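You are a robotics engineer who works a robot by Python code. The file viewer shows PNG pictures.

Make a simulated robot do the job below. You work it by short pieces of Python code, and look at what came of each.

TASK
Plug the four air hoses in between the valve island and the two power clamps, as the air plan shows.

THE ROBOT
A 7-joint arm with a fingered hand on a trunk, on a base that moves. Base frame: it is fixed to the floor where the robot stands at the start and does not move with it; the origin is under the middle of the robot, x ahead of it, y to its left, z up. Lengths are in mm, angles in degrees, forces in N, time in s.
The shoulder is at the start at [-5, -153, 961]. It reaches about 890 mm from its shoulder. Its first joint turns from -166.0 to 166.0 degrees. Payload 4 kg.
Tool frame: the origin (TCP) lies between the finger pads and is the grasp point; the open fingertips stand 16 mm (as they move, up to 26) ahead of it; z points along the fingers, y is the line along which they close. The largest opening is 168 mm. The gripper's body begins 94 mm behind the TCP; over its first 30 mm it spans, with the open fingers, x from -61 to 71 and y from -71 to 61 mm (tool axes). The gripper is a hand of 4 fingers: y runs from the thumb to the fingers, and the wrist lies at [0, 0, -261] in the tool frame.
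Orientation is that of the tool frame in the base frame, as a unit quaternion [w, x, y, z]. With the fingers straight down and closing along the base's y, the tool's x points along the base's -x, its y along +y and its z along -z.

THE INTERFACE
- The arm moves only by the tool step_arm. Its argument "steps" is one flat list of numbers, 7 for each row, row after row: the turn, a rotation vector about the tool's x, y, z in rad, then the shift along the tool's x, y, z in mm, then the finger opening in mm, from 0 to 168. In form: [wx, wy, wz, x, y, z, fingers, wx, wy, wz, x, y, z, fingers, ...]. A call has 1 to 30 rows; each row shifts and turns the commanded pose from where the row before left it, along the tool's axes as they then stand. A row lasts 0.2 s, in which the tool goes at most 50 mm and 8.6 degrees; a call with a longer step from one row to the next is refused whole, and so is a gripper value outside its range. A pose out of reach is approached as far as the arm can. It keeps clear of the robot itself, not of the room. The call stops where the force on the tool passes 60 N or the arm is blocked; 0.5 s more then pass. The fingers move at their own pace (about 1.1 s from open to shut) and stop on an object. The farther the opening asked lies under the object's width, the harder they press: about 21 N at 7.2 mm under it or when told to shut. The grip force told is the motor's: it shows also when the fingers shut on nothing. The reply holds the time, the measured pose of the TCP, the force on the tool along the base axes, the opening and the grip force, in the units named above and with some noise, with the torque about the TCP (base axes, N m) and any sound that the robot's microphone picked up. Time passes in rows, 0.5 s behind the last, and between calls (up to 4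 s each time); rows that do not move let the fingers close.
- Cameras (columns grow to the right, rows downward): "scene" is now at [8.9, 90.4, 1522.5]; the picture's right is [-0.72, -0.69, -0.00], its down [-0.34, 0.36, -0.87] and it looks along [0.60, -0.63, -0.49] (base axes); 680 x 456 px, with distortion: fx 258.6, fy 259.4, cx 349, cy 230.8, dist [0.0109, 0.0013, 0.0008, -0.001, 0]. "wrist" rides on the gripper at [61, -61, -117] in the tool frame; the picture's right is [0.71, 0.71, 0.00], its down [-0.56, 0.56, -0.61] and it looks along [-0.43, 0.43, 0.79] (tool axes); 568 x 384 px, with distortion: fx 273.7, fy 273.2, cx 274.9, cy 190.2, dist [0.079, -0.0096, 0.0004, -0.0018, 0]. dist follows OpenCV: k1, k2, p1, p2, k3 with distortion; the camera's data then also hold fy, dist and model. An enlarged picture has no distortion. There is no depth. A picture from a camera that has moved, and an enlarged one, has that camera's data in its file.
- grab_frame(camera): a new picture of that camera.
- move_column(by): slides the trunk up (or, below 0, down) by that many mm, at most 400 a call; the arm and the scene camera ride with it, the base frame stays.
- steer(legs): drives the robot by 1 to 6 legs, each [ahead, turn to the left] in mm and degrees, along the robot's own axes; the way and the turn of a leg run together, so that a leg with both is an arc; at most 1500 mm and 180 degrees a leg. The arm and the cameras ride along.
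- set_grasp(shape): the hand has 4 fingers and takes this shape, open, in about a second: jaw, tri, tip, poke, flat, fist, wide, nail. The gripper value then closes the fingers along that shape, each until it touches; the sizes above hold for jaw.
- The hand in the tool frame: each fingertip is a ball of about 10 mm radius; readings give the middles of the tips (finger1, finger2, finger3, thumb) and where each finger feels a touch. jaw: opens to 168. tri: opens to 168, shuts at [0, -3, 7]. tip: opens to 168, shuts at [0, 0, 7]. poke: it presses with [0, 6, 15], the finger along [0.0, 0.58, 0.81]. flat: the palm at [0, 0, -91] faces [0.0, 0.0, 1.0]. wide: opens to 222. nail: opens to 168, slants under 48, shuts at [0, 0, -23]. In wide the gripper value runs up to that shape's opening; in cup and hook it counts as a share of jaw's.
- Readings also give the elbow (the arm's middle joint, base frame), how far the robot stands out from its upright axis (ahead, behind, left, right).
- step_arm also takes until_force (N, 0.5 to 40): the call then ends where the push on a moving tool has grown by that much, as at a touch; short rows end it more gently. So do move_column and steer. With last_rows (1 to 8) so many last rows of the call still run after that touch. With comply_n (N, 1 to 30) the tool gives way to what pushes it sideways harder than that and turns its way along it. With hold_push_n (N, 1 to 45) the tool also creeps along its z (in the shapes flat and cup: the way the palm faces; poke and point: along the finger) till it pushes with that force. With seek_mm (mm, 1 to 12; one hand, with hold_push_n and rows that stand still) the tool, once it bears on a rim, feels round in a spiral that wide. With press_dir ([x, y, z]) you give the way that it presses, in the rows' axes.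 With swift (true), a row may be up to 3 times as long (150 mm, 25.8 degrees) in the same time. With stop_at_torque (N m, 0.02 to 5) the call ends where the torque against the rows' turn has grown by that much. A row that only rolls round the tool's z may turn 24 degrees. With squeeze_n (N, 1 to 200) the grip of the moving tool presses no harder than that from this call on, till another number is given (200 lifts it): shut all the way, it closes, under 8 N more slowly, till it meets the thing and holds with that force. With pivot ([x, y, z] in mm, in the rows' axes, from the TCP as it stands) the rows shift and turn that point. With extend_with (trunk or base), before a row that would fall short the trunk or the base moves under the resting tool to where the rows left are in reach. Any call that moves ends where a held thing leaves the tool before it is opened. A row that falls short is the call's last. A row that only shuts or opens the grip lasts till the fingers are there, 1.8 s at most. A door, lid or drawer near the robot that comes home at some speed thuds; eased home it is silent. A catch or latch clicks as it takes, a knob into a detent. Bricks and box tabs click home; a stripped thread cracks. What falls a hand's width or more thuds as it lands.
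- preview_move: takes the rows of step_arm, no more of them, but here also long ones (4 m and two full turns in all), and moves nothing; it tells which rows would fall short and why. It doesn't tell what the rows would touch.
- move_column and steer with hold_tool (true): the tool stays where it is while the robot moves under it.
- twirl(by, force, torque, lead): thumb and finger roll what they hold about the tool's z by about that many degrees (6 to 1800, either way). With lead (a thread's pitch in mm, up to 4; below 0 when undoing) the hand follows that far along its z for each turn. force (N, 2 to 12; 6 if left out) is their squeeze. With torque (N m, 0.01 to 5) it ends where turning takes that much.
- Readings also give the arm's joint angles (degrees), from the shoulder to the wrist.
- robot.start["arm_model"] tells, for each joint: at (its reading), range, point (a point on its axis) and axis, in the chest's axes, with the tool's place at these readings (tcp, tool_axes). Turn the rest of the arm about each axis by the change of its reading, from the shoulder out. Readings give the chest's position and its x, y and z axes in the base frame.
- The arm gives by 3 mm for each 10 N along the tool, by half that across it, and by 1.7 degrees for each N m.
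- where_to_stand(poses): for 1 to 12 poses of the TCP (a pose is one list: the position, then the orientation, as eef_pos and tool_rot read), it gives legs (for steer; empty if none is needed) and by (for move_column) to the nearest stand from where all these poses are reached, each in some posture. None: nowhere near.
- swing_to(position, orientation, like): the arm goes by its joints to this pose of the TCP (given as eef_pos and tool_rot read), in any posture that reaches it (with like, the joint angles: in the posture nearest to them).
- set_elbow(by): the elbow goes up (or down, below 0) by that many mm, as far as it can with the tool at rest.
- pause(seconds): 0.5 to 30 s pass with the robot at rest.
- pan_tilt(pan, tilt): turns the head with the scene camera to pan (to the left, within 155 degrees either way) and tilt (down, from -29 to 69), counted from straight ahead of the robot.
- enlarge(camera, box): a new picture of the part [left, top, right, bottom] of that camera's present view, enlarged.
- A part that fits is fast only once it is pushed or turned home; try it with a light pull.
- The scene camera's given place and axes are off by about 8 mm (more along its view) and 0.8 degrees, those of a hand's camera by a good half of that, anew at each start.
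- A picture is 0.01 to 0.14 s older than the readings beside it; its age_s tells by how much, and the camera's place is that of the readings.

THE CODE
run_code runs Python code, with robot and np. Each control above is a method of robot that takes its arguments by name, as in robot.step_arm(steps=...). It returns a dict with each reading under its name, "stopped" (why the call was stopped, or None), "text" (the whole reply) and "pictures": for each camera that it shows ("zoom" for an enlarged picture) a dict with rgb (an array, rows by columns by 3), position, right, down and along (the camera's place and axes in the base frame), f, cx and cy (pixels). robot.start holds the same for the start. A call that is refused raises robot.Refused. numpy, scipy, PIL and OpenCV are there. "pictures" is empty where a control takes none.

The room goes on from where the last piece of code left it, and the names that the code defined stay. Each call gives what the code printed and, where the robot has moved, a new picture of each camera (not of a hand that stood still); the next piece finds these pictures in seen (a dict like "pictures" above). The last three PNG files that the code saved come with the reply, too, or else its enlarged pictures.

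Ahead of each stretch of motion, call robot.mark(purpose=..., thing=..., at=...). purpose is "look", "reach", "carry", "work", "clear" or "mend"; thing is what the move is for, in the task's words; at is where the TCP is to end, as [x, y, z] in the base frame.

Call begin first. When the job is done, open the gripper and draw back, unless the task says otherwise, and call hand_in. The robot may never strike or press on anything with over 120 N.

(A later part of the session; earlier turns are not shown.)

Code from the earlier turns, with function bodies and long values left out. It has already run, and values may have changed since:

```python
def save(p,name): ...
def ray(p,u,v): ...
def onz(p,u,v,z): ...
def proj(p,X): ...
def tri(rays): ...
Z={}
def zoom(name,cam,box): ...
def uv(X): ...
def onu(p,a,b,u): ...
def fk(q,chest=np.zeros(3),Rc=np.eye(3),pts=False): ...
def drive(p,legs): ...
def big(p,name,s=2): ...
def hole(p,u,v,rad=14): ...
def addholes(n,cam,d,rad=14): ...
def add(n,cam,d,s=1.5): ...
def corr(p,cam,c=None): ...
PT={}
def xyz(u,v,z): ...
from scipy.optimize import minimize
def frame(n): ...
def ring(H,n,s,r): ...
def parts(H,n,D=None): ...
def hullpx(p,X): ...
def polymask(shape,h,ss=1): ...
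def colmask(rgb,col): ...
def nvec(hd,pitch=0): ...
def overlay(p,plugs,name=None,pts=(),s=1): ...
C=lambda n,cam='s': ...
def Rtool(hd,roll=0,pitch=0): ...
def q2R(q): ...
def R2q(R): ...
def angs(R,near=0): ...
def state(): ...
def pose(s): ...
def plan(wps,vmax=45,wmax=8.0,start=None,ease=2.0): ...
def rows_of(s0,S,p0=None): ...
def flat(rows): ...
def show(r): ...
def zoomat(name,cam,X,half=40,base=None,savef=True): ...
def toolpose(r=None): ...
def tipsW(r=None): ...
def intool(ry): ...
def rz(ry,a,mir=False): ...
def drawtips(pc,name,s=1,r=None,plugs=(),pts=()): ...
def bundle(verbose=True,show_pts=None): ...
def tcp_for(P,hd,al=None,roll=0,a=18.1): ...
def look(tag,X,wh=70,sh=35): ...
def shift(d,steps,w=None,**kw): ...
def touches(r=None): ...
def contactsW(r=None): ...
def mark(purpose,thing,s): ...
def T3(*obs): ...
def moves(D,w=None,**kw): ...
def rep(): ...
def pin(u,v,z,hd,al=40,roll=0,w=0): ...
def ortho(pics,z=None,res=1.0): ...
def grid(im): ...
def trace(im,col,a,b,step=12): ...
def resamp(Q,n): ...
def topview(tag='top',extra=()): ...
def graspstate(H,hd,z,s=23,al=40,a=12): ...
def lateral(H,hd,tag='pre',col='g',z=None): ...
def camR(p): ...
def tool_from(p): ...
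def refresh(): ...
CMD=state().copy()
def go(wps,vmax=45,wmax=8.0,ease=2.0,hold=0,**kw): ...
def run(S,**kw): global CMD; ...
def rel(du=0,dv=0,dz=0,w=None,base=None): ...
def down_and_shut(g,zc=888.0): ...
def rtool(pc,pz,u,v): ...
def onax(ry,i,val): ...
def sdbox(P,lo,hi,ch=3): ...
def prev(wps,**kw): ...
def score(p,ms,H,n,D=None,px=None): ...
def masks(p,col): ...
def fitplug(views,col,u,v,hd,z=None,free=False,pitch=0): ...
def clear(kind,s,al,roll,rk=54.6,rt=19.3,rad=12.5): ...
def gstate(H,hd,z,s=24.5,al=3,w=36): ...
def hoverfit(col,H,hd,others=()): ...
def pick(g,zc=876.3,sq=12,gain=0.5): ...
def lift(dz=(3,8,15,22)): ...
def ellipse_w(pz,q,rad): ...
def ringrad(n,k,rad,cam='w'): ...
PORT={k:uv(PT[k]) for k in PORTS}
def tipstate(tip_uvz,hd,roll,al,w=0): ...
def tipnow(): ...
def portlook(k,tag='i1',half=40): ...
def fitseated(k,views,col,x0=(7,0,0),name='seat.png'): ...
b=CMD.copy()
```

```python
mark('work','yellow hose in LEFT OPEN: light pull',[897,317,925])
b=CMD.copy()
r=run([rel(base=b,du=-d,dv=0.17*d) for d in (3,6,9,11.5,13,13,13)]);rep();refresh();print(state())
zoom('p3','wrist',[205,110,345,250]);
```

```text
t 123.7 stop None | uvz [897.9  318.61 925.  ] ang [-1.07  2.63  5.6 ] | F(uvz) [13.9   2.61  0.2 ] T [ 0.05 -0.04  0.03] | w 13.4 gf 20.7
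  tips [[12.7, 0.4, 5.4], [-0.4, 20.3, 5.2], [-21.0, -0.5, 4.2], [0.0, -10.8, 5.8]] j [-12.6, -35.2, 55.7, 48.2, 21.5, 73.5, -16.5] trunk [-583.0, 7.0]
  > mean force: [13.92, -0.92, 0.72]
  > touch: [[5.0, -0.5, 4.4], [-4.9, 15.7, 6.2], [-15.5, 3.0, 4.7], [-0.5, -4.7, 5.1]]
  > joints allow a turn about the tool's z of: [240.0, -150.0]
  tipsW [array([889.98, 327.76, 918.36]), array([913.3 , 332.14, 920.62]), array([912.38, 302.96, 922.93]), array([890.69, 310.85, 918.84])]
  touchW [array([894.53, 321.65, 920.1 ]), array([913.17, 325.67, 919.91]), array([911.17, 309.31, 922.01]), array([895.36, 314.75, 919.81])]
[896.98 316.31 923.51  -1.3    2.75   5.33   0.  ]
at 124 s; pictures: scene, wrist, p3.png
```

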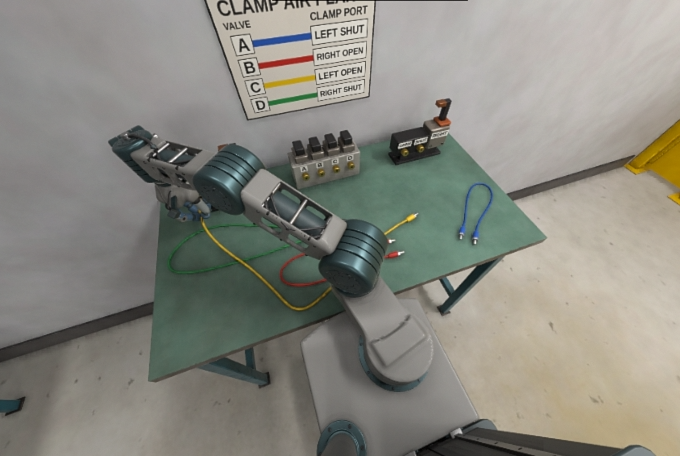

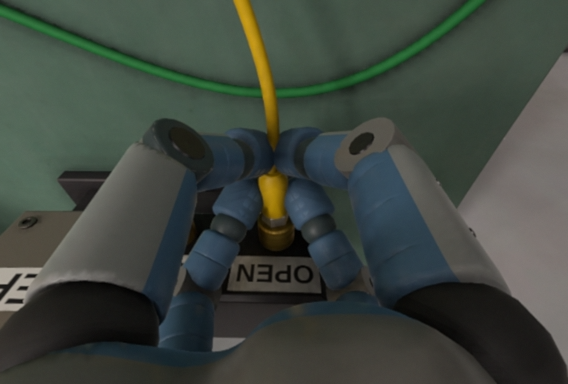

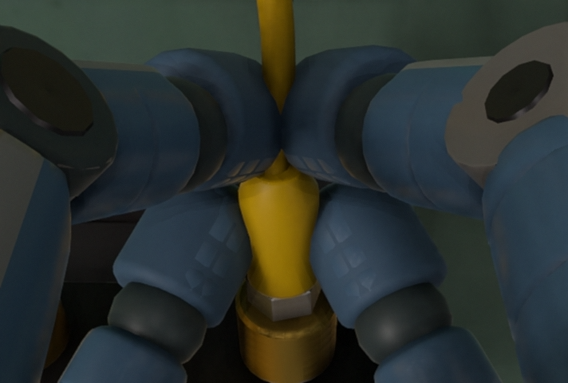

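```python
ZP=867
a=zoomat('s','scene',[xyz(692,-315,ZP)],24,savef=False);x,sc,pl=fitplug([a],'y',698,-330,-72);print(x,sc);overlay(a,[pl],'s.png')
def release(thing,to):
    global CMD
    mark('clear',thing,to)
    return run([rel(du=1,w=38),rel(du=0,dz=6,w=38)])
def gstate(H,hd,z,s=27,al=2,w=36):
    c=uv(H-s*nvec(hd));c[:2]-=(7*np.sin(np.radians(al))*uv(nvec(hd)))[:2];return np.array([c[0],c[1],z,hd,0,al,w])
r=release('yellow hose',[870,310,975]);refresh();CMD=state().copy()
g=gstate(pl[0],x[2],903);mark('reach','yellow hose, second plug',[*g[:2],877])
r=go([[868,305,975,-5,2,3,38],[790,60,1010,-38,0,2,38],[705,-240,960,-68,0,2,36],g],vmax=48);x,pl=hoverfit('y',pl[0],x[2])
O=topview()
```

```text
[ 698.84 -328.43  -73.47] 566.2021354944626
t 126.0 stop None | uvz [891.4  317.37 930.6 ] ang [-0.75  2.97  5.03] | F(uvz) [-0.46  0.19 -0.2 ] T [-0.01  0.01 -0.01] | w 37.6 gf 0.2
  tips [[28.8, 0.3, 6.3], [-0.7, 28.3, 7.3], [-28.6, 0.2, 7.3], [-0.1, -28.9, 8.0]] j [-12.6, -35.5, 54.6, 49.0, 21.5, 74.2, -16.6] trunk [-583.0, 7.0]
  > joints allow a turn about the tool's z of: [240.0, -150.0]
t 130.0 stop None | uvz [ 688.76 -301.28  901.8 ] ang [-73.39  -0.17   2.28] | F(uvz) [-0.35  0.53 -0.5 ] T [-0.01 -0.02  0.  ] | w 35.2 gf 0.0
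  tips [[27.1, -0.2, 6.8], [-0.5, 27.6, 6.1], [-26.6, 0.3, 6.8], [0.2, -28.6, 7.2]] j [79.0, -69.2, 12.9, 124.0, 2.5, 41.9, 17.3] trunk [-583.0, 7.0]
  > joints allow a turn about the tool's z of: [160.0, -190.0]
measured [ 687.88 -301.05  900.12  -73.45   -0.21    2.05   36.  ] 
fit [ 699.01 -327.68  -73.92] 574
at 130 s; pictures: scene, wrist, s.png, pre.png, top.png
```

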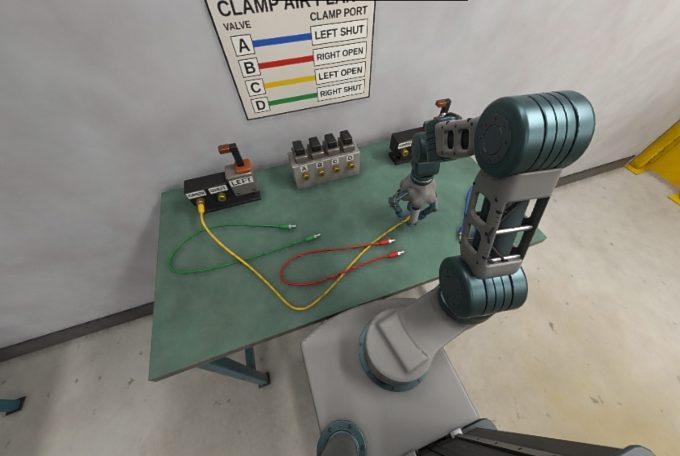

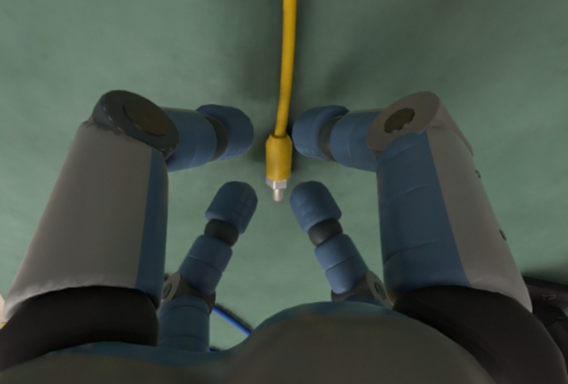

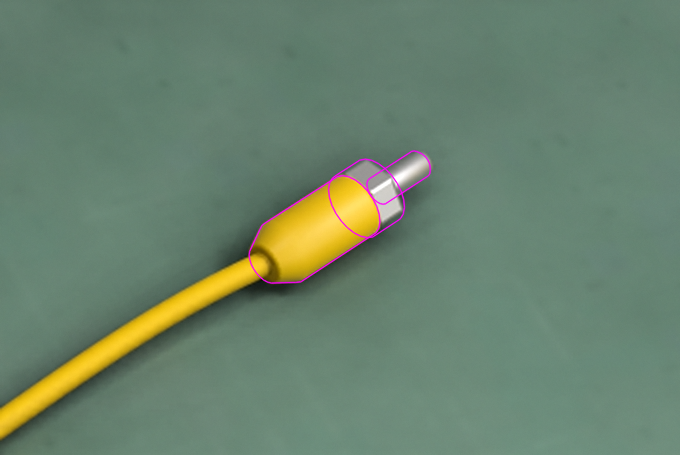

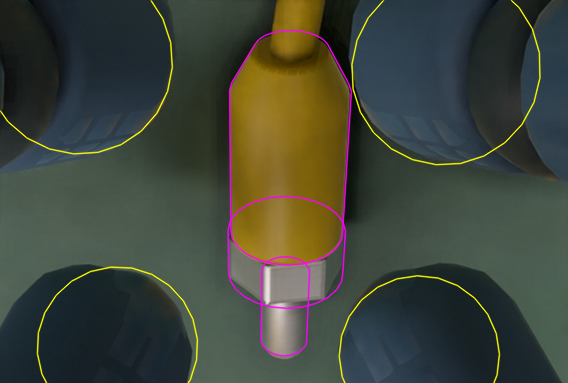

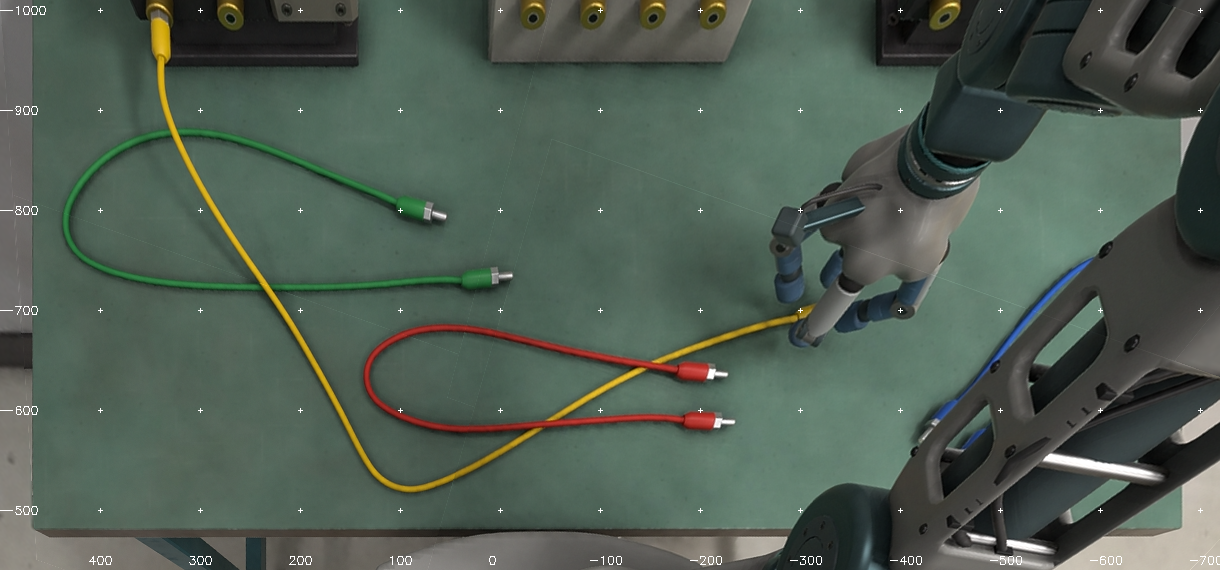

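```python
def pick(g,zc=874.3,sq=12,gain=1.0):
    off=(state()-CMD)[:3]*gain
    g=np.array(g,float);g[:2]-=off[:2];zc=zc-off[2]*.5;z0=CMD[2];S=[]
    for f_,k in zip([.7,1,1,1,1],[.2,.52,.8,.94,1]):
        s=CMD+(g-CMD)*f_;s[2]=z0+(zc-z0)*k;s[6]=CMD[6];S.append(s)
    s=g.copy();s[2]=zc;s[6]=CMD[6];S.append(s.copy());s[6]=0
    r=run(S+[s]*6,squeeze_n=sq);rep();zoom('p1','wrist',[205,100,345,230]);return r
r=pick(gstate(pl[0],x[2],876))
mark('carry','yellow hose to valve C',[895,-136,930])
if all(c is not None for c in r.get('touch',[None])): r=lift((4,10,18,25))
```

```text
t 132.8 stop None | uvz [ 694.16 -298.99  878.6 ] ang [-74.01  -0.63   1.85] | F(uvz) [-0.65  3.55  8.  ] T [0.13 0.03 0.02] | w 13.9 gf 12.0
  tips [[12.0, 0.3, 7.4], [-0.2, 18.9, 5.5], [-20.2, 0.4, 4.4], [-0.5, -14.8, 7.1]] j [78.2, -68.4, 16.8, 124.4, 1.8, 37.5, 18.1] trunk [-583.0, 7.0]
  > mean force: [-0.75, 2.88, 9.39]
  > touch: [[8.8, -3.4, 13.2], [-4.9, 13.8, 7.1], [-14.7, 3.3, 7.3], [1.0, -9.5, 11.7]]
  > joints allow a turn about the tool's z of: [160.0, -190.0]
  tipsW [array([ 700.38, -288.85,  871.03]), array([ 710.69, -308.48,  873.68]), array([ 684.8 , -316.97,  874.52]), array([ 681.11, -292.46,  871.06])]
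  touchW [array([ 695.71, -290.02,  865.17]), array([ 703.98, -310.16,  872.  ]), array([ 690.05, -313.65,  871.63]), array([ 686.56, -293.84,  866.6 ])]
t 134.0 stop None | uvz [ 694.25 -298.55  900.  ] ang [-74.11  -0.29   2.23] | F(uvz) [-0.47  0.6  -0.3 ] T [0.01 0.   0.02] | w 13.5 gf 8.6
  tips [[13.1, -0.3, 6.8], [-0.2, 18.9, 5.5], [-20.6, -0.1, 5.4], [-0.5, -14.8, 7.1]] j [77.7, -68.2, 13.3, 123.9, 2.5, 41.6, 18.0] trunk [-583.0, 7.0]
  > touch: [[5.8, -1.2, 8.1], [-4.8, 14.4, 6.3], [-15.0, 3.9, 8.0], [-1.7, -6.1, 8.9]]
  > joints allow a turn about the tool's z of: [160.0, -190.0]
  tipsW [array([ 700.46, -287.21,  892.88]), array([ 710.74, -308.11,  895.1 ]), array([ 684.22, -316.69,  895.1 ]), array([ 681.18, -292.06,  892.46])]
  touchW [array([ 696.14, -293.2 ,  891.73]), array([ 704.59, -309.97,  894.27]), array([ 690.48, -313.84,  892.49]), array([ 688.23, -297.4 ,  890.96])]
at 134 s; pictures: scene, wrist, p1.png, p2.png
```

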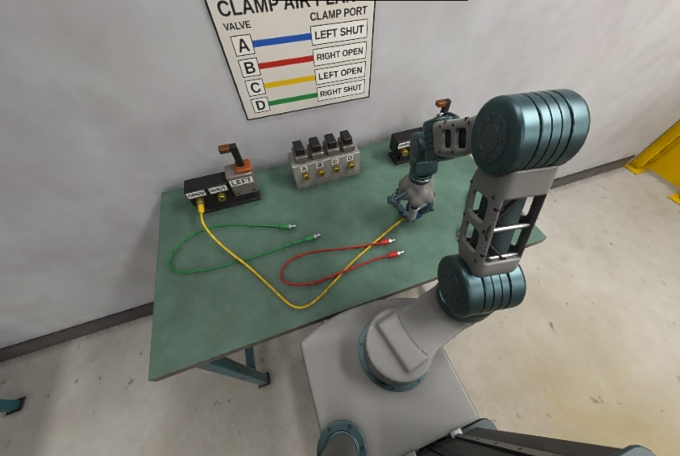

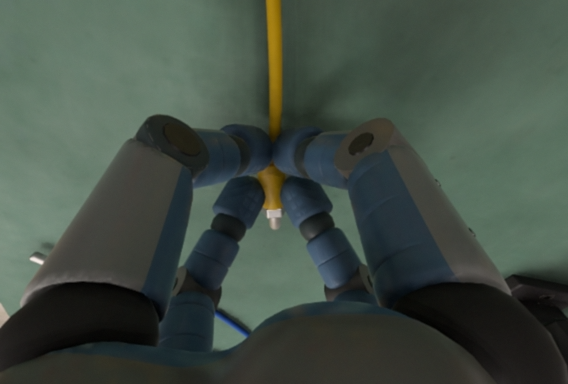

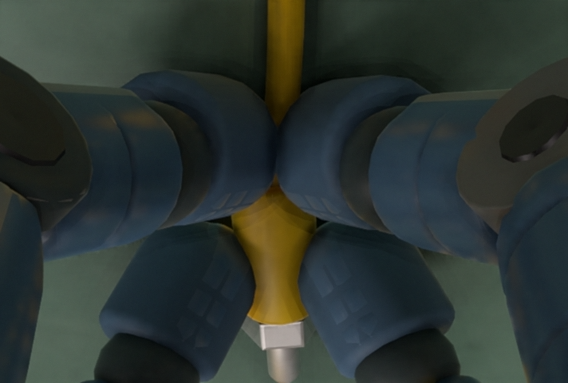

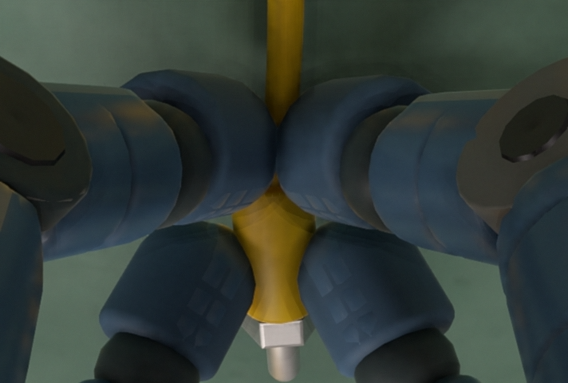

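```python
TIP=np.array([-33,34.3,13.2])
for k in 'ABCD': PORT[k][1]=uv(PT[k])[1]
def approach(k,gap=8,hd=0,roll=0,al=4): return tipstate(PORT[k]-[gap,0,0],hd,roll,al)
refresh();off=(state()-CMD)[:3];print(off)
g=approach('C');g[:3]-=off*.6
r=go([[765,-262,935,-52,0,2,0],[838,-160,936,-12,0,3.5,0],g],vmax=26,wmax=7,hold=2);rep()
zoom('p2','wrist',[205,100,345,230]);a,t=portlook('C')
```

```text
[-2.23  3.92 -1.75]
t 137.3 stop None | uvz [ 876.76 -135.06  928.7 ] ang [-0.56  0.13  4.11] | F(uvz) [-0.53  0.06 -0.7 ] T [ 0.01 -0.03 -0.04] | w 13.9 gf 8.2
  tips [[11.8, 1.0, 6.8], [-0.2, 18.9, 5.5], [-20.0, 0.6, 5.3], [-0.5, -14.8, 7.1]] j [54.7, -64.7, 30.1, 91.3, 1.4, 54.5, -35.5] trunk [-583.0, 7.0]
  > mean force: [0.29, 0.19, 0.11]
  > touch: [[5.3, -1.6, 8.6], [-5.4, 14.1, 6.4], [-14.2, 3.5, 6.8], [-1.5, -6.1, 7.9]]
  > joints allow a turn about the tool's z of: [210.0, -130.0]
  tipsW [array([ 869.72, -125.96,  921.35]), array([ 890.75, -121.99,  924.15]), array([ 891.53, -148.94,  924.49]), array([ 867.07, -145.8 ,  920.92])]
  touchW [array([ 872.53, -132.43,  919.77]), array([ 891.03, -129.07,  923.29]), array([ 889.65, -142.77,  922.83]), array([ 874.03, -140.43,  920.6 ])]
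state [ 875.59 -135.63  927.51   -0.48    0.01    4.05    0.  ] cmd [ 877.99 -139.    929.5     0.      0.      4.      0.  ] 
tip [ 924.   -135.12  917.7 ] port-tip [ 9.05 -0.62  0.9 ]
at 137 s; pictures: scene, wrist, p2.png, i1.png
```

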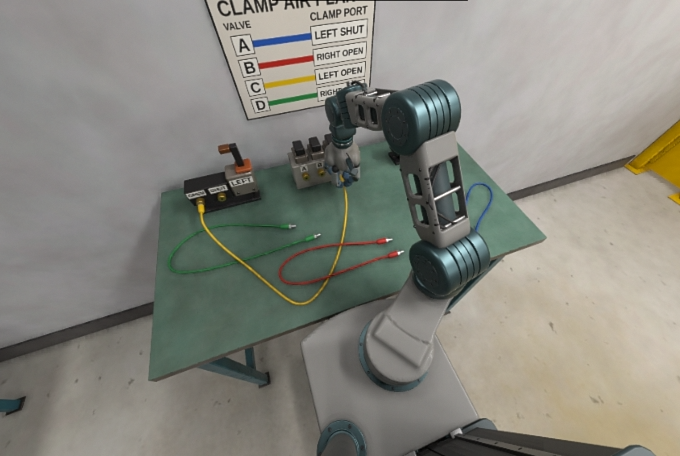

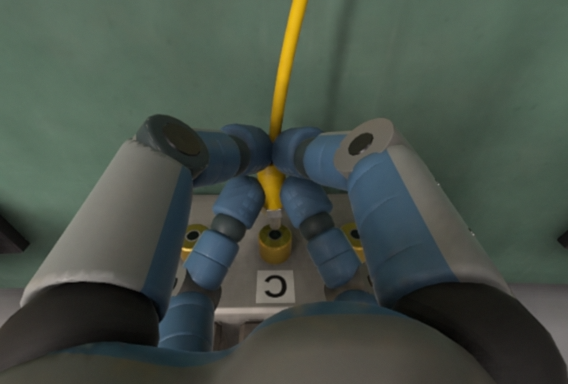

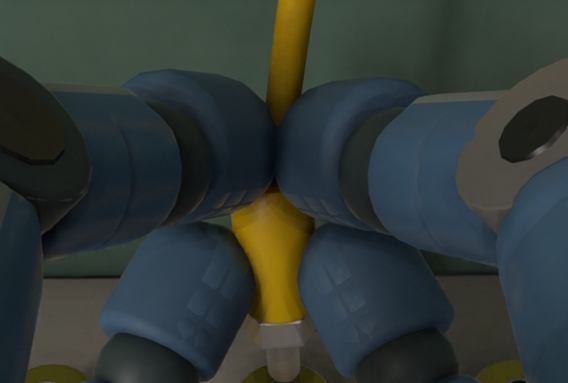

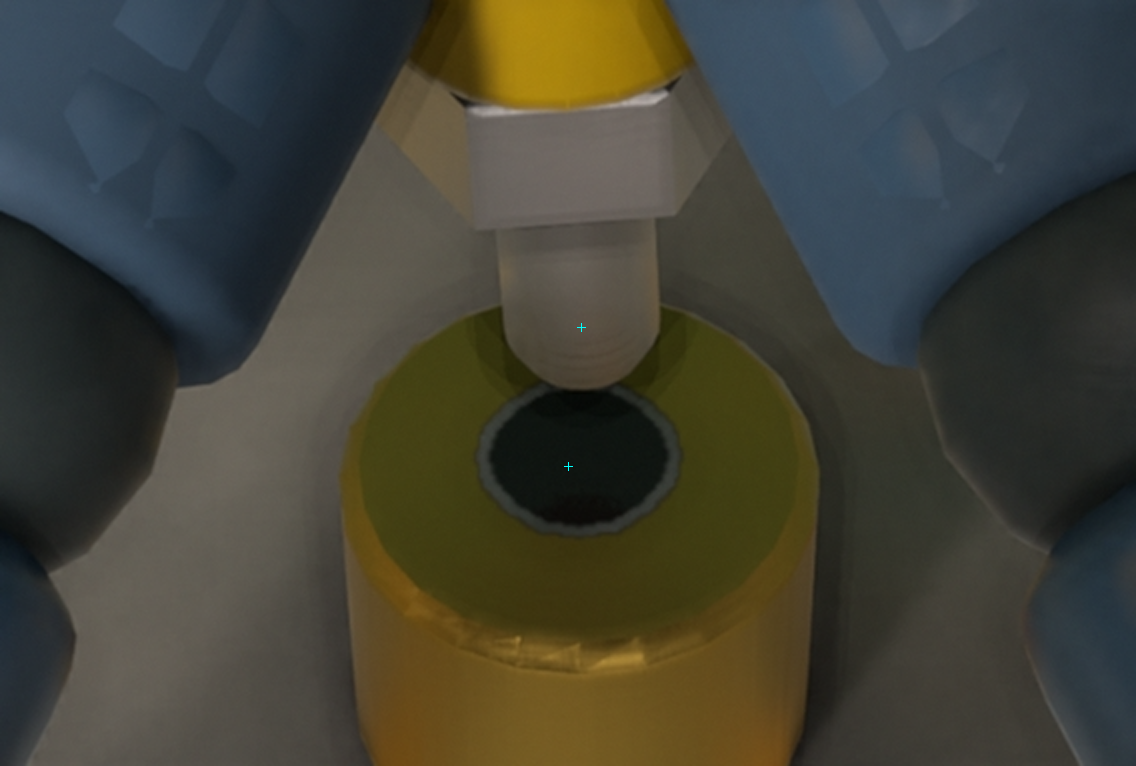

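```python
mark('work','yellow hose into valve C',[900,-136,925])
def slide_in(k,dv=0,dz=0,dist=21,F=8):
    global CMD
    b=rel(dv=dv,dz=dz);off=state()-CMD
    r=run([rel(base=b,du=d) for d in np.arange(2,dist+.1,2)],until_force=F);rep()
    return portlook(k)
a,t=slide_in('C',0,-0.3,dist=22)
```

```text
t 139.9 stop stopped in row 11: the force on the tool changed by as much as was asked; the commanded pose now lies on the row's line, as far along as the tool got | uvz [ 890.33 -135.86  928.8 ] ang [-0.06  0.03  3.67] | F(uvz) [-1.49  0.53 -0.5 ] T [ 0.01 -0.01  0.02] | w 14.0 gf 12.1
  tips [[11.8, 1.0, 6.8], [-0.2, 17.1, 5.1], [-20.0, 0.6, 5.3], [-0.5, -14.8, 7.1]] j [52.7, -61.8, 32.2, 87.8, 1.2, 56.3, -36.6] trunk [-583.0, 7.0]
  > touch: [[5.4, -0.5, 8.3], [-4.6, 14.1, 8.0], [-14.9, 3.6, 6.4], [0.2, -6.9, 8.9]]
  > joints allow a turn about the tool's z of: [210.0, -130.0]
  > stopped in row 11: the force on the tool changed by as much as was asked; the commanded pose now lies on the row's line, as far along as the tool got
  tipsW [array([ 883.16, -126.8 ,  921.52]), array([ 902.88, -123.92,  924.49]), array([ 905.19, -149.59,  924.45]), array([ 880.68, -146.67,  921.07])]
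  touchW [array([ 886.7 , -132.39,  920.25]), array([ 904.05, -129.16,  921.66]), array([ 903.79, -143.86,  923.25]), array([ 885.89, -140.59,  919.6 ])]
state [ 890.02 -136.7   927.9    -0.05    0.09    3.67    0.  ] cmd [ 890.33 -135.86  928.8    -0.06    0.03    3.67    0.  ] 
tip [ 938.35 -135.84  917.77] port-tip [-5.3   0.11  0.83]
at 140 s; pictures: scene, wrist, i1.png
```

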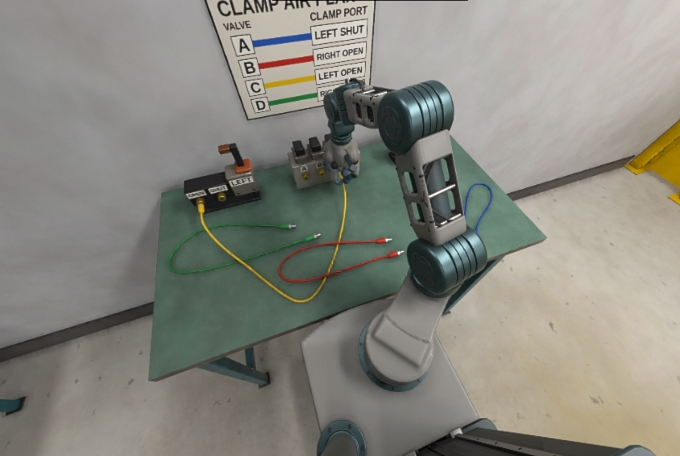

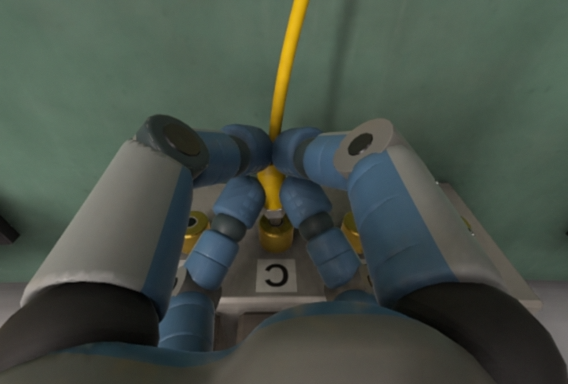

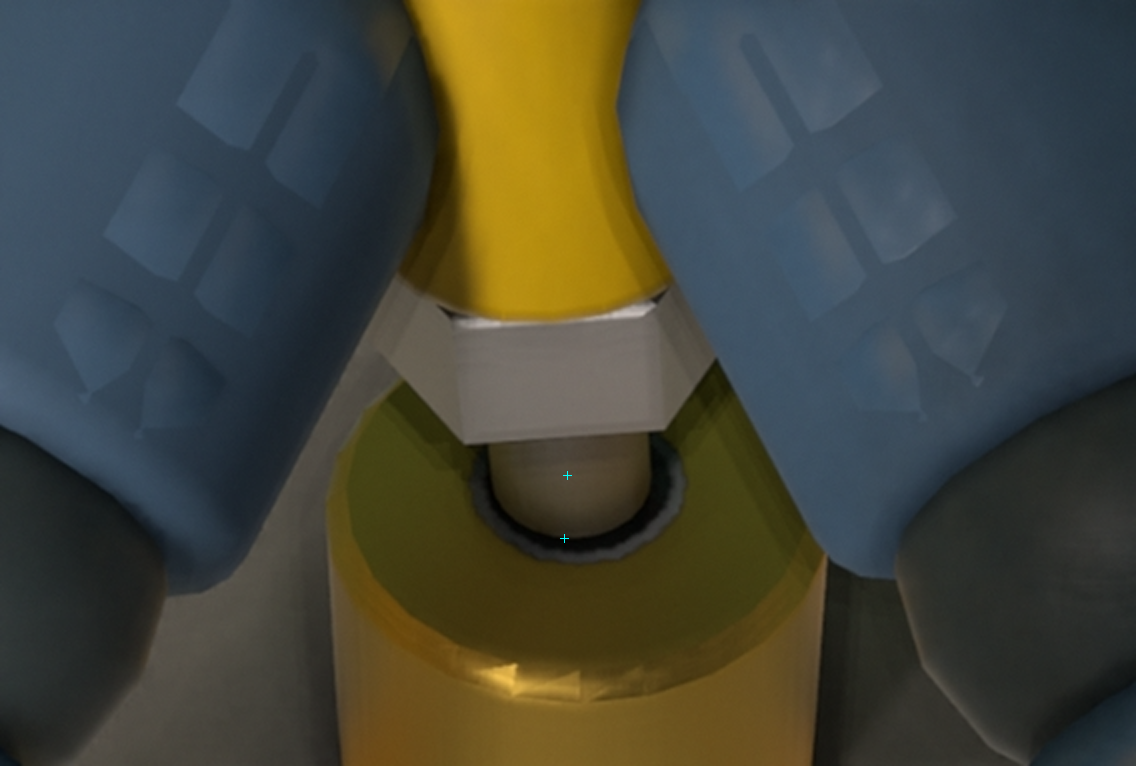

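```python
b=rel(dv=-0.3,dz=-0.5)
r=run([rel(base=b,du=d) for d in np.arange(2,16.1,2)],until_force=12.5);rep();a,t=portlook('C')
```

```text
t 141.7 stop stopped in row 6: the force on the tool changed by as much as was asked; the commanded pose now lies on the row's line, as far along as the tool got | uvz [ 893.   -135.76  930.2 ] ang [0.11 0.26 3.61] | F(uvz) [-6.39  0.66  2.5 ] T [-0.01  0.02 -0.03] | w 14.0 gf 12.3
  tips [[11.8, 1.0, 6.8], [-0.2, 17.1, 5.1], [-19.2, 0.6, 6.1], [-0.5, -14.8, 7.1]] j [51.9, -60.9, 32.7, 87.0, 1.4, 56.8, -37.0] trunk [-583.0, 7.0]
  > touch: [[5.1, -0.9, 8.0], [-5.1, 13.7, 7.5], [-14.7, 3.3, 7.0], [-0.7, -6.9, 7.8]]
  > joints allow a turn about the tool's z of: [210.0, -130.0]
  > stopped in row 6: the force on the tool changed by as much as was asked; the commanded pose now lies on the row's line, as far along as the tool got
  tipsW [array([ 885.79, -126.75,  922.89]), array([ 905.51, -123.81,  925.83]), array([ 907.38, -148.91,  925.05]), array([ 883.37, -146.63,  922.53])]
  touchW [array([ 889.26, -132.83,  921.94]), array([ 906.73, -129.68,  923.52]), array([ 906.15, -143.82,  924.05]), array([ 889.12, -141.17,  922.16])]
state [ 892.9  -136.27  928.76    0.03    0.17    3.46    0.  ] cmd [ 893.   -135.76  930.2     0.11    0.26    3.61    0.  ] 
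tip [ 941.2  -135.37  918.45] port-tip [-8.15 -0.37  0.15]
at 142 s; pictures: scene, wrist, i1.png
```

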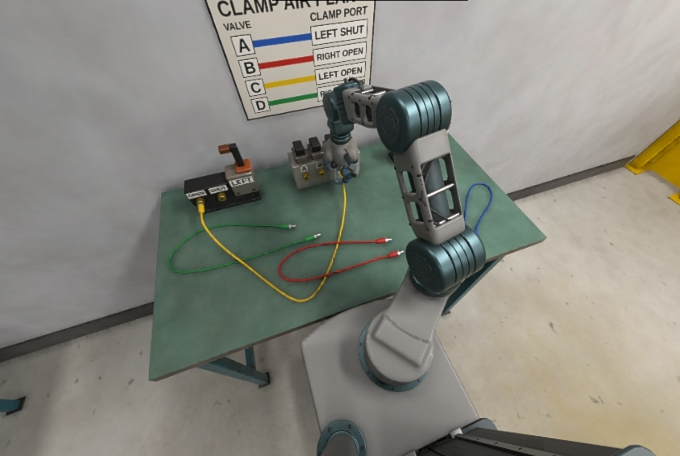

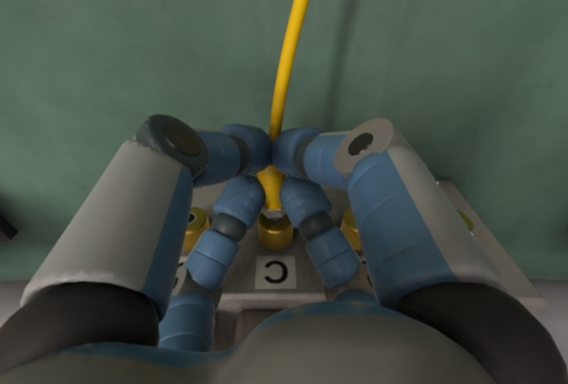

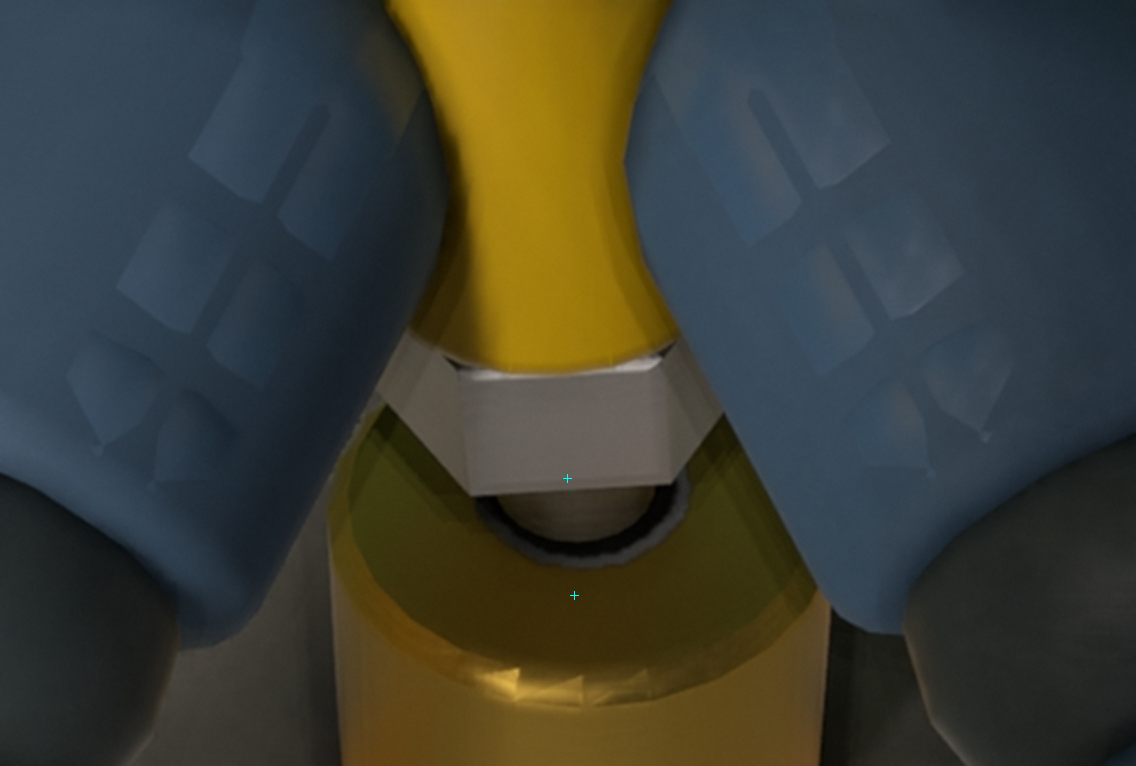

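```python
def regrip(k,back=3.5,zt=925.0):
    z=state()[2];b=CMD.copy();dz=zt+(PORT[k][2]-918.6)-z
    r=run([rel(base=b,du=-back,w=30),rel(base=b,du=-back,dz=dz,w=30),rel(base=b,du=-back,dz=dz,w=30)]+[rel(base=b,du=-back,dz=dz,w=0)]*6,squeeze_n=200);rep()
    refresh();print(state());zoom('p1','wrist',[205,110,345,250]);return r
def home(k,side=0.0,F=31,dist=28):
    b=CMD.copy()
    r=run([rel(base=b,du=d,dv=side*d) for d in np.arange(2.5,dist+.1,2.5)],until_force=F);rep();refresh();print(state())
    zoom('p2','wrist',[205,110,345,250]);return r
r=regrip('C')
if all(c is not None for c in r.get('touch',[None])) and abs(uv(r['ft_force'])[2])<4: r=home('C')
```

```text
t 144.4 stop None | uvz [ 889.2  -136.26  924.4 ] ang [-0.07 -0.22  4.09] | F(uvz) [-0.38 -0.52 -0.2 ] T [ 0.02  0.01 -0.01] | w 10.5 gf 21.1
  tips [[14.3, 0.4, 7.4], [0.2, 20.6, 6.4], [-19.6, 0.2, 5.4], [0.2, -11.6, 7.1]] j [52.8, -61.9, 32.2, 88.8, 0.9, 54.9, -36.5] trunk [-583.0, 7.0]
  > mean force: [-0.63, 0.33, 0.45]
  > touch: [-, [-4.1, 16.1, 6.8], [-14.8, 3.8, 6.6], [-1.4, -4.7, 5.9]]
  > joints allow a turn about the tool's z of: [210.0, -130.0]
  tipsW [array([ 879.93, -125.83,  916.36]), array([ 904.06, -121.55,  919.1 ]), array([ 903.54, -149.98,  919.96]), array([ 881.38, -144.29,  916.69])]
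  touchW [None, array([ 903.94, -127.77,  918.67]), array([ 902.78, -144.03,  918.73]), array([ 887.29, -140.55,  918.33])]
[ 890.21 -137.61  923.94    0.06   -0.09    3.94    0.  ]
at 144 s; pictures: scene, wrist, p1.png
```

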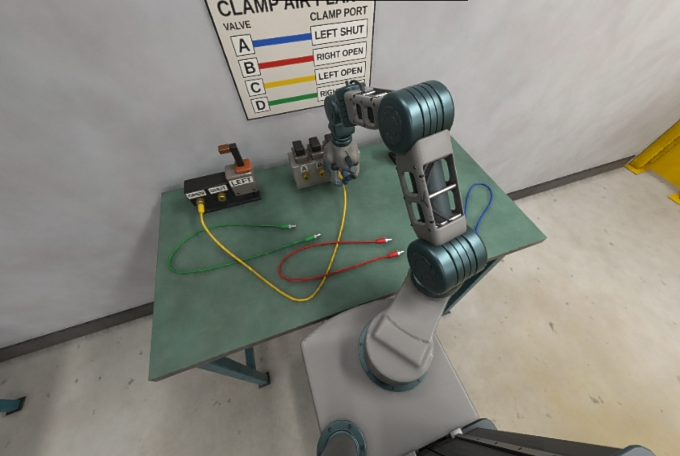

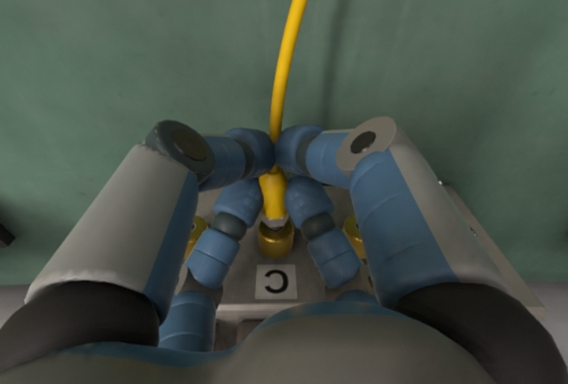

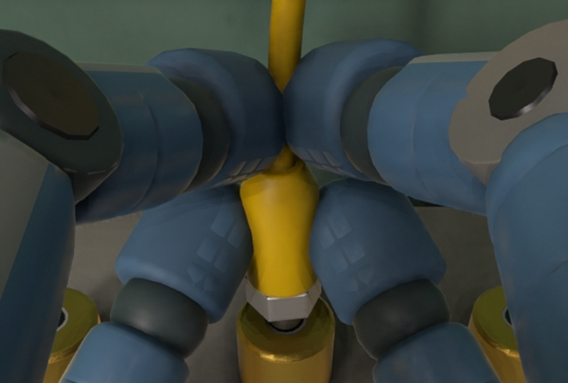

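```python
r=home('C',dist=30)
```

```text
t 146.5 stop stopped in row 8: the force on the tool changed by as much as was asked; the commanded pose now lies on the row's line, as far along as the tool got | uvz [ 891.79 -135.88  923.9 ] ang [-0.05  0.21  3.03] | F(uvz) [-10.46   1.53   3.5 ] T [ 0.02 -0.    0.03] | w 10.6 gf 21.3
  tips [[14.3, 0.4, 7.4], [0.2, 20.6, 6.4], [-19.8, 0.0, 6.1], [0.2, -11.6, 7.1]] j [51.4, -60.3, 33.0, 87.5, 1.1, 56.6, -36.8] trunk [-583.0, 7.0]
  > touch: [-, [-4.1, 16.6, 6.4], [-15.4, 4.7, 4.7], [-2.3, -4.2, 6.4]]
  > joints allow a turn about the tool's z of: [210.0, -130.0]
  > stopped in row 8: the force on the tool changed by as much as was asked; the commanded pose now lies on the row's line, as far along as the tool got
  tipsW [array([ 882.37, -125.5 ,  915.95]), array([ 906.55, -121.21,  918.22]), array([ 906.08, -149.91,  918.6 ]), array([ 883.82, -143.96,  916.4 ])]
  touchW [None, array([ 906.75, -127.08,  918.25]), array([ 906.22, -143.47,  919.99]), array([ 890.78, -140.5 ,  917.46])]
[ 890.35 -136.91  923.86   -0.03    0.18    2.77    0.  ]
at 146 s; pictures: scene, wrist, p2.png
```

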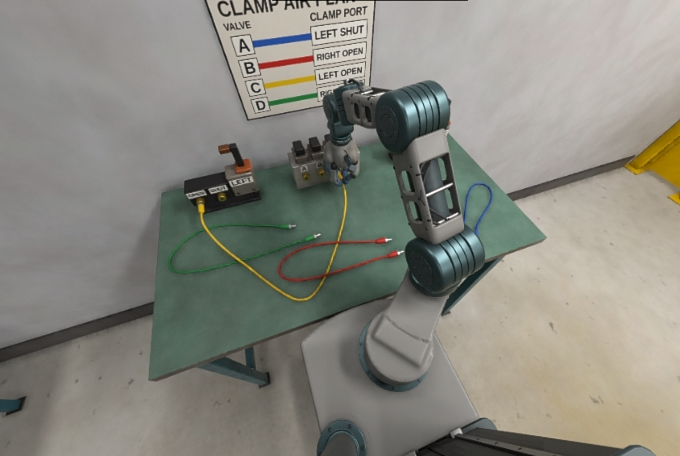

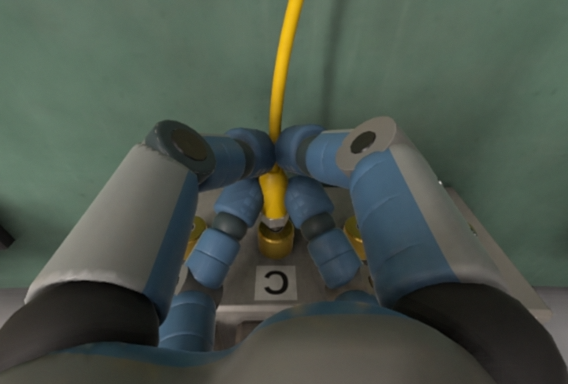

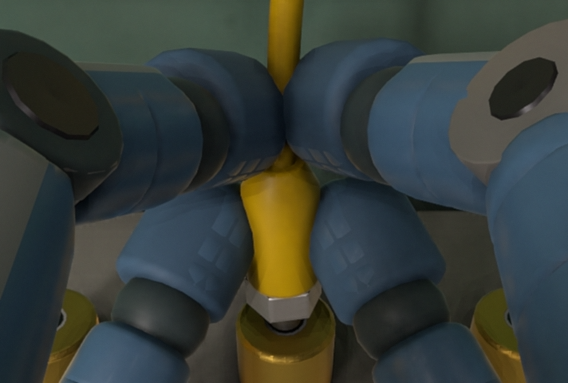

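```python
def home(k,side=0.0,up=0.15,F=31,dist=28,dv=0,dz=0,pitch=0.1):
    b=rel(dv=dv,dz=dz);S=[]
    for d in np.arange(1,dist+.1,2.5):
        s=rel(base=b,du=d,dv=side*d,dz=up*d);s[5]+=pitch*d;S.append(s)
    r=run(S,until_force=F);rep();refresh();print(state())
    zoom('p2','wrist',[205,110,345,250]);return r
r=home('C',dv=1.0,dz=1.2,F=28,dist=26)
```

```text
t 149.1 stop stopped in row 11: the force on the tool changed by as much as was asked; the commanded pose now lies on the row's line, as far along as the tool got | uvz [ 897.73 -134.48  926.6 ] ang [0.1  0.17 3.28] | F(uvz) [-10.18   0.88   4.8 ] T [ 0.03  0.03 -0.03] | w 10.8 gf 21.0
  tips [[14.3, 0.4, 7.4], [0.2, 20.6, 6.4], [-19.8, 0.0, 6.1], [0.2, -11.6, 7.1]] j [50.4, -59.1, 33.4, 86.7, 1.2, 56.7, -37.2] trunk [-583.0, 7.0]
  > touch: [-, [-3.4, 15.2, 7.7], [-15.2, 4.5, 4.6], [-0.4, -4.0, 6.1]]
  > joints allow a turn about the tool's z of: [210.0, -130.0]
  > heard: snap
  > stopped in row 11: the force on the tool changed by as much as was asked; the commanded pose now lies on the row's line, as far along as the tool got
  tipsW [array([ 888.32, -124.12,  918.62]), array([ 912.47, -119.77,  920.99]), array([ 912.08, -148.47,  921.35]), array([ 889.82, -142.58,  919.06])]
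  touchW [None, array([ 911.29, -126.13,  919.64]), array([ 911.91, -142.03,  922.83]), array([ 895.54, -137.61,  920.37])]
[ 897.43 -136.06  925.41    0.      0.18    3.11    0.  ]
at 149 s; pictures: scene, wrist, p2.png
```

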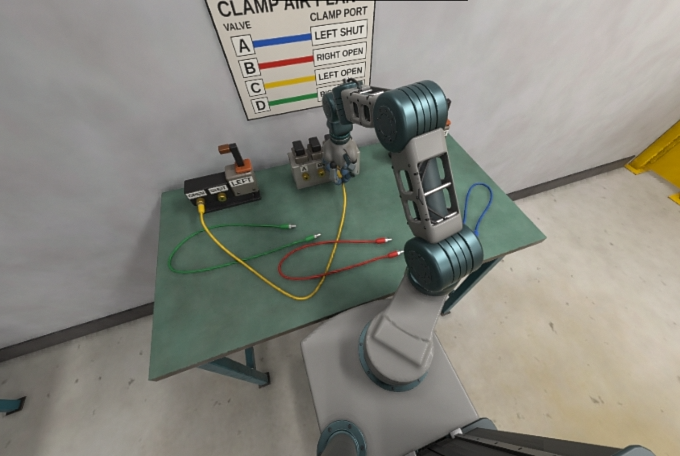

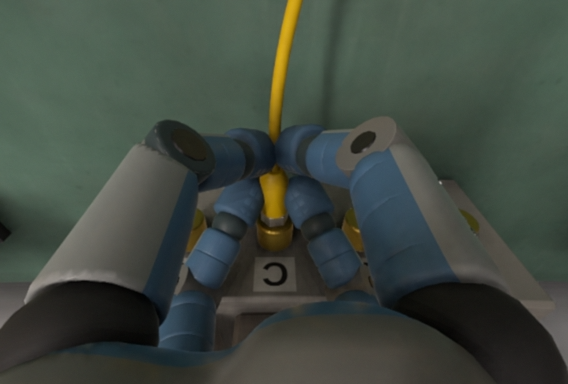

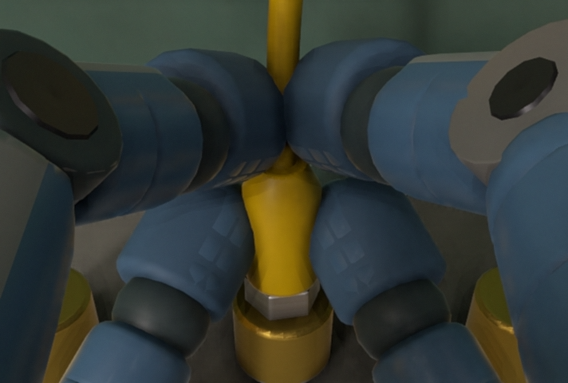

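```python
def tug(thing,side=0,d=10.5):
    mark('work',thing+': light pull',CMD);b=CMD.copy()
    r=run([rel(base=b,du=-x,dv=-side*x) for x in (d*.3,d*.65,d,d,d)]);refresh();print(state());zoom('p3','wrist',[205,110,345,250]);return r
r=tug('yellow hose in valve C')
O=topview()
a=zoomat('s','scene',[xyz(612,-198,ZP)],26,savef=False)
x1,sc,p1=fitplug([a],'r',636,-213,-97);x2,sc2,p2=fitplug([a],'r',588,-218,-95);print(x1,sc,x2,sc2);overlay(a,[p1,p2],'s.png');
```

```text
t 150.4 stop None | uvz [ 896.91 -134.91  926.  ] ang [0.04 0.04 4.14] | F(uvz) [9.41 0.05 0.2 ] T [-0.04 -0.   -0.06] | w 10.7 gf 21.0
  tips [[14.3, 0.4, 7.4], [0.2, 20.6, 6.4], [-19.8, 0.0, 6.1], [0.1, -10.4, 6.3]] j [51.2, -60.2, 32.2, 88.4, 1.3, 55.2, -37.0] trunk [-583.0, 7.0]
  > mean force: [8.96, -2.29, -0.13]
  > touch: [-, [-3.6, 15.8, 6.6], [-15.4, 4.2, 5.1], [1.0, -3.4, 6.6]]
  > joints allow a turn about the tool's z of: [210.0, -130.0]
[ 895.63 -135.05  925.34    0.02    0.09    4.      0.  ]
[ 640.74 -202.08 -100.25] 560.7639856726662 [ 587.1  -217.31  -90.19] 596.5740556256449
at 150 s; pictures: scene, wrist, p3.png, top.png, s.png
```

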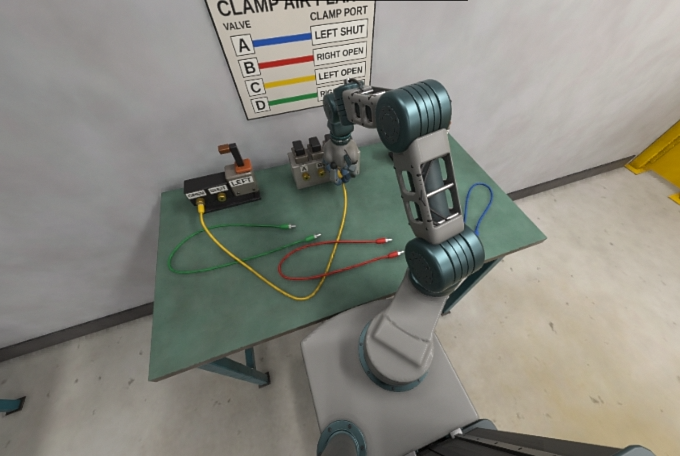

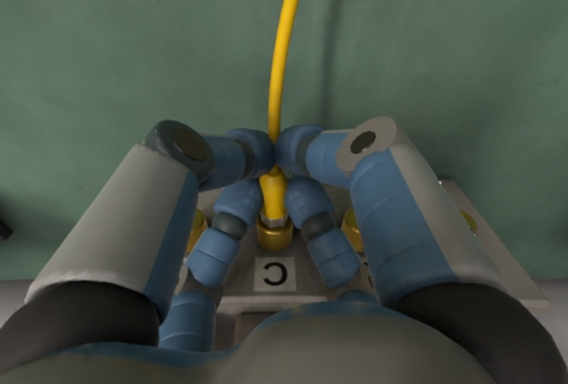

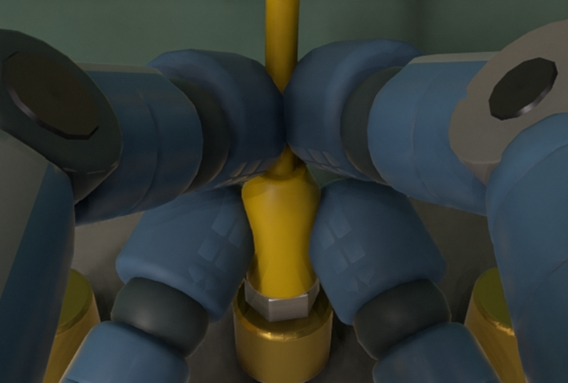

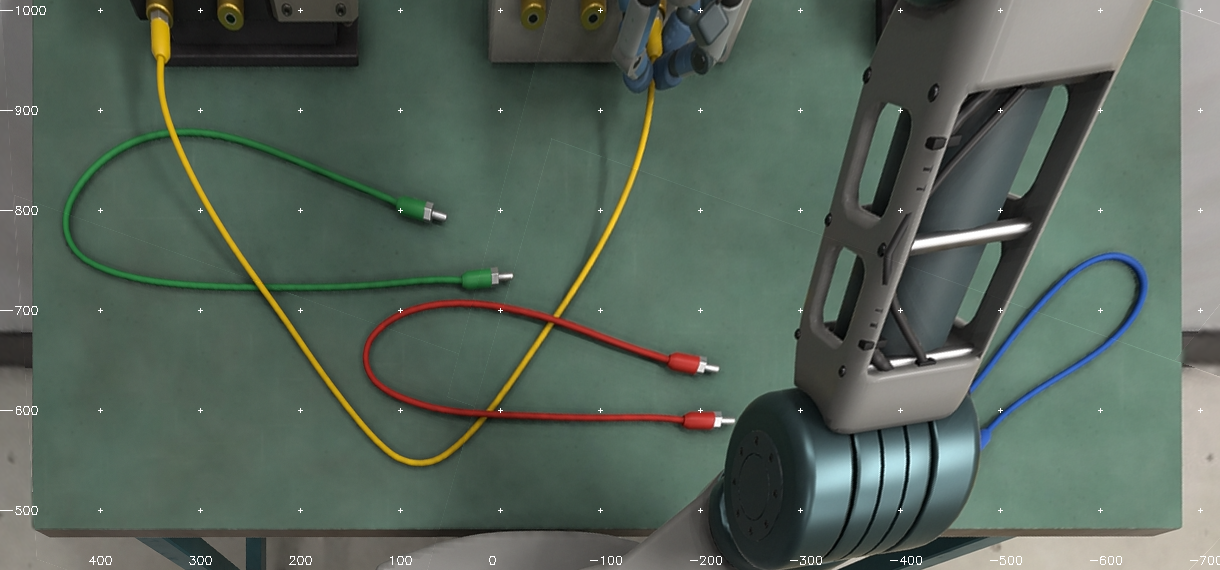

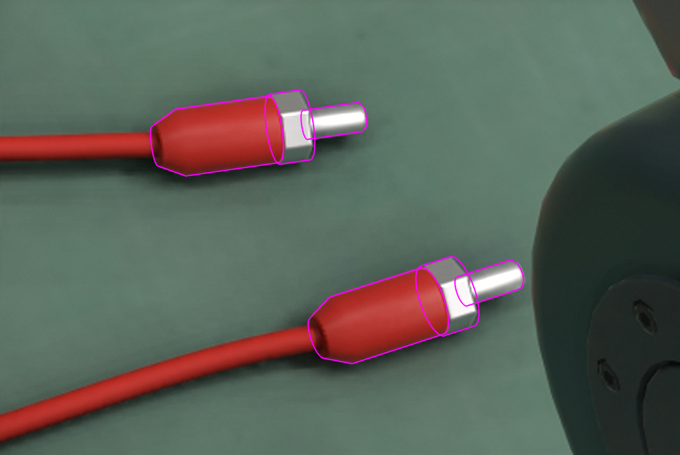

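```python
r=release('yellow hose',[870,-140,975]);refresh();CMD=state().copy()
g=gstate(p1[0],x1[2],903);mark('reach','red hose, first plug',[*g[:2],877])
wp=[[868,-138,972,-10,0,3,38],[730,-165,975,-68,0,2,36],g];prev(wp)
r=go(wp,vmax=45);x,pl=hoverfit('r',p1[0],x1[2])
```

```text
t 152.7 stop None | uvz [ 891.51 -136.78  930.6 ] ang [-0.21  0.02  3.67] | F(uvz) [ 0.58  0.16 -0.8 ] T [-0.01  0.03 -0.01] | w 39.2 gf 0.1
  tips [[29.3, -0.8, 6.2], [0.2, 29.1, 6.5], [-27.6, 0.2, 6.9], [-0.7, -28.6, 6.9]] j [51.2, -59.9, 31.5, 88.7, 0.8, 56.2, -36.8] trunk [-583.0, 7.0]
  > joints allow a turn about the tool's z of: [210.0, -130.0]
14 rows
every row is in reach

t 156.0 stop None | uvz [ 646.94 -173.15  901.8 ] ang [-99.98  -0.25   2.35] | F(uvz) [ 0.46 -0.19  0.2 ] T [-0.01  0.03 -0.02] | w 37.3 gf 0.0
  tips [[26.9, 0.0, 7.0], [0.2, 27.7, 6.8], [-27.7, 0.2, 6.0], [0.5, -28.2, 6.2]] j [70.4, -86.2, 2.1, 138.0, 3.0, 40.6, 69.0] trunk [-583.0, 7.0]
  > joints allow a turn about the tool's z of: [100.0, -240.0]
measured [ 646.02 -172.04  902.59  -99.92   -0.29    2.16   36.  ] 
fit [ 641.59 -200.34  -99.53] 591
at 156 s; pictures: scene, wrist, pre.png
```

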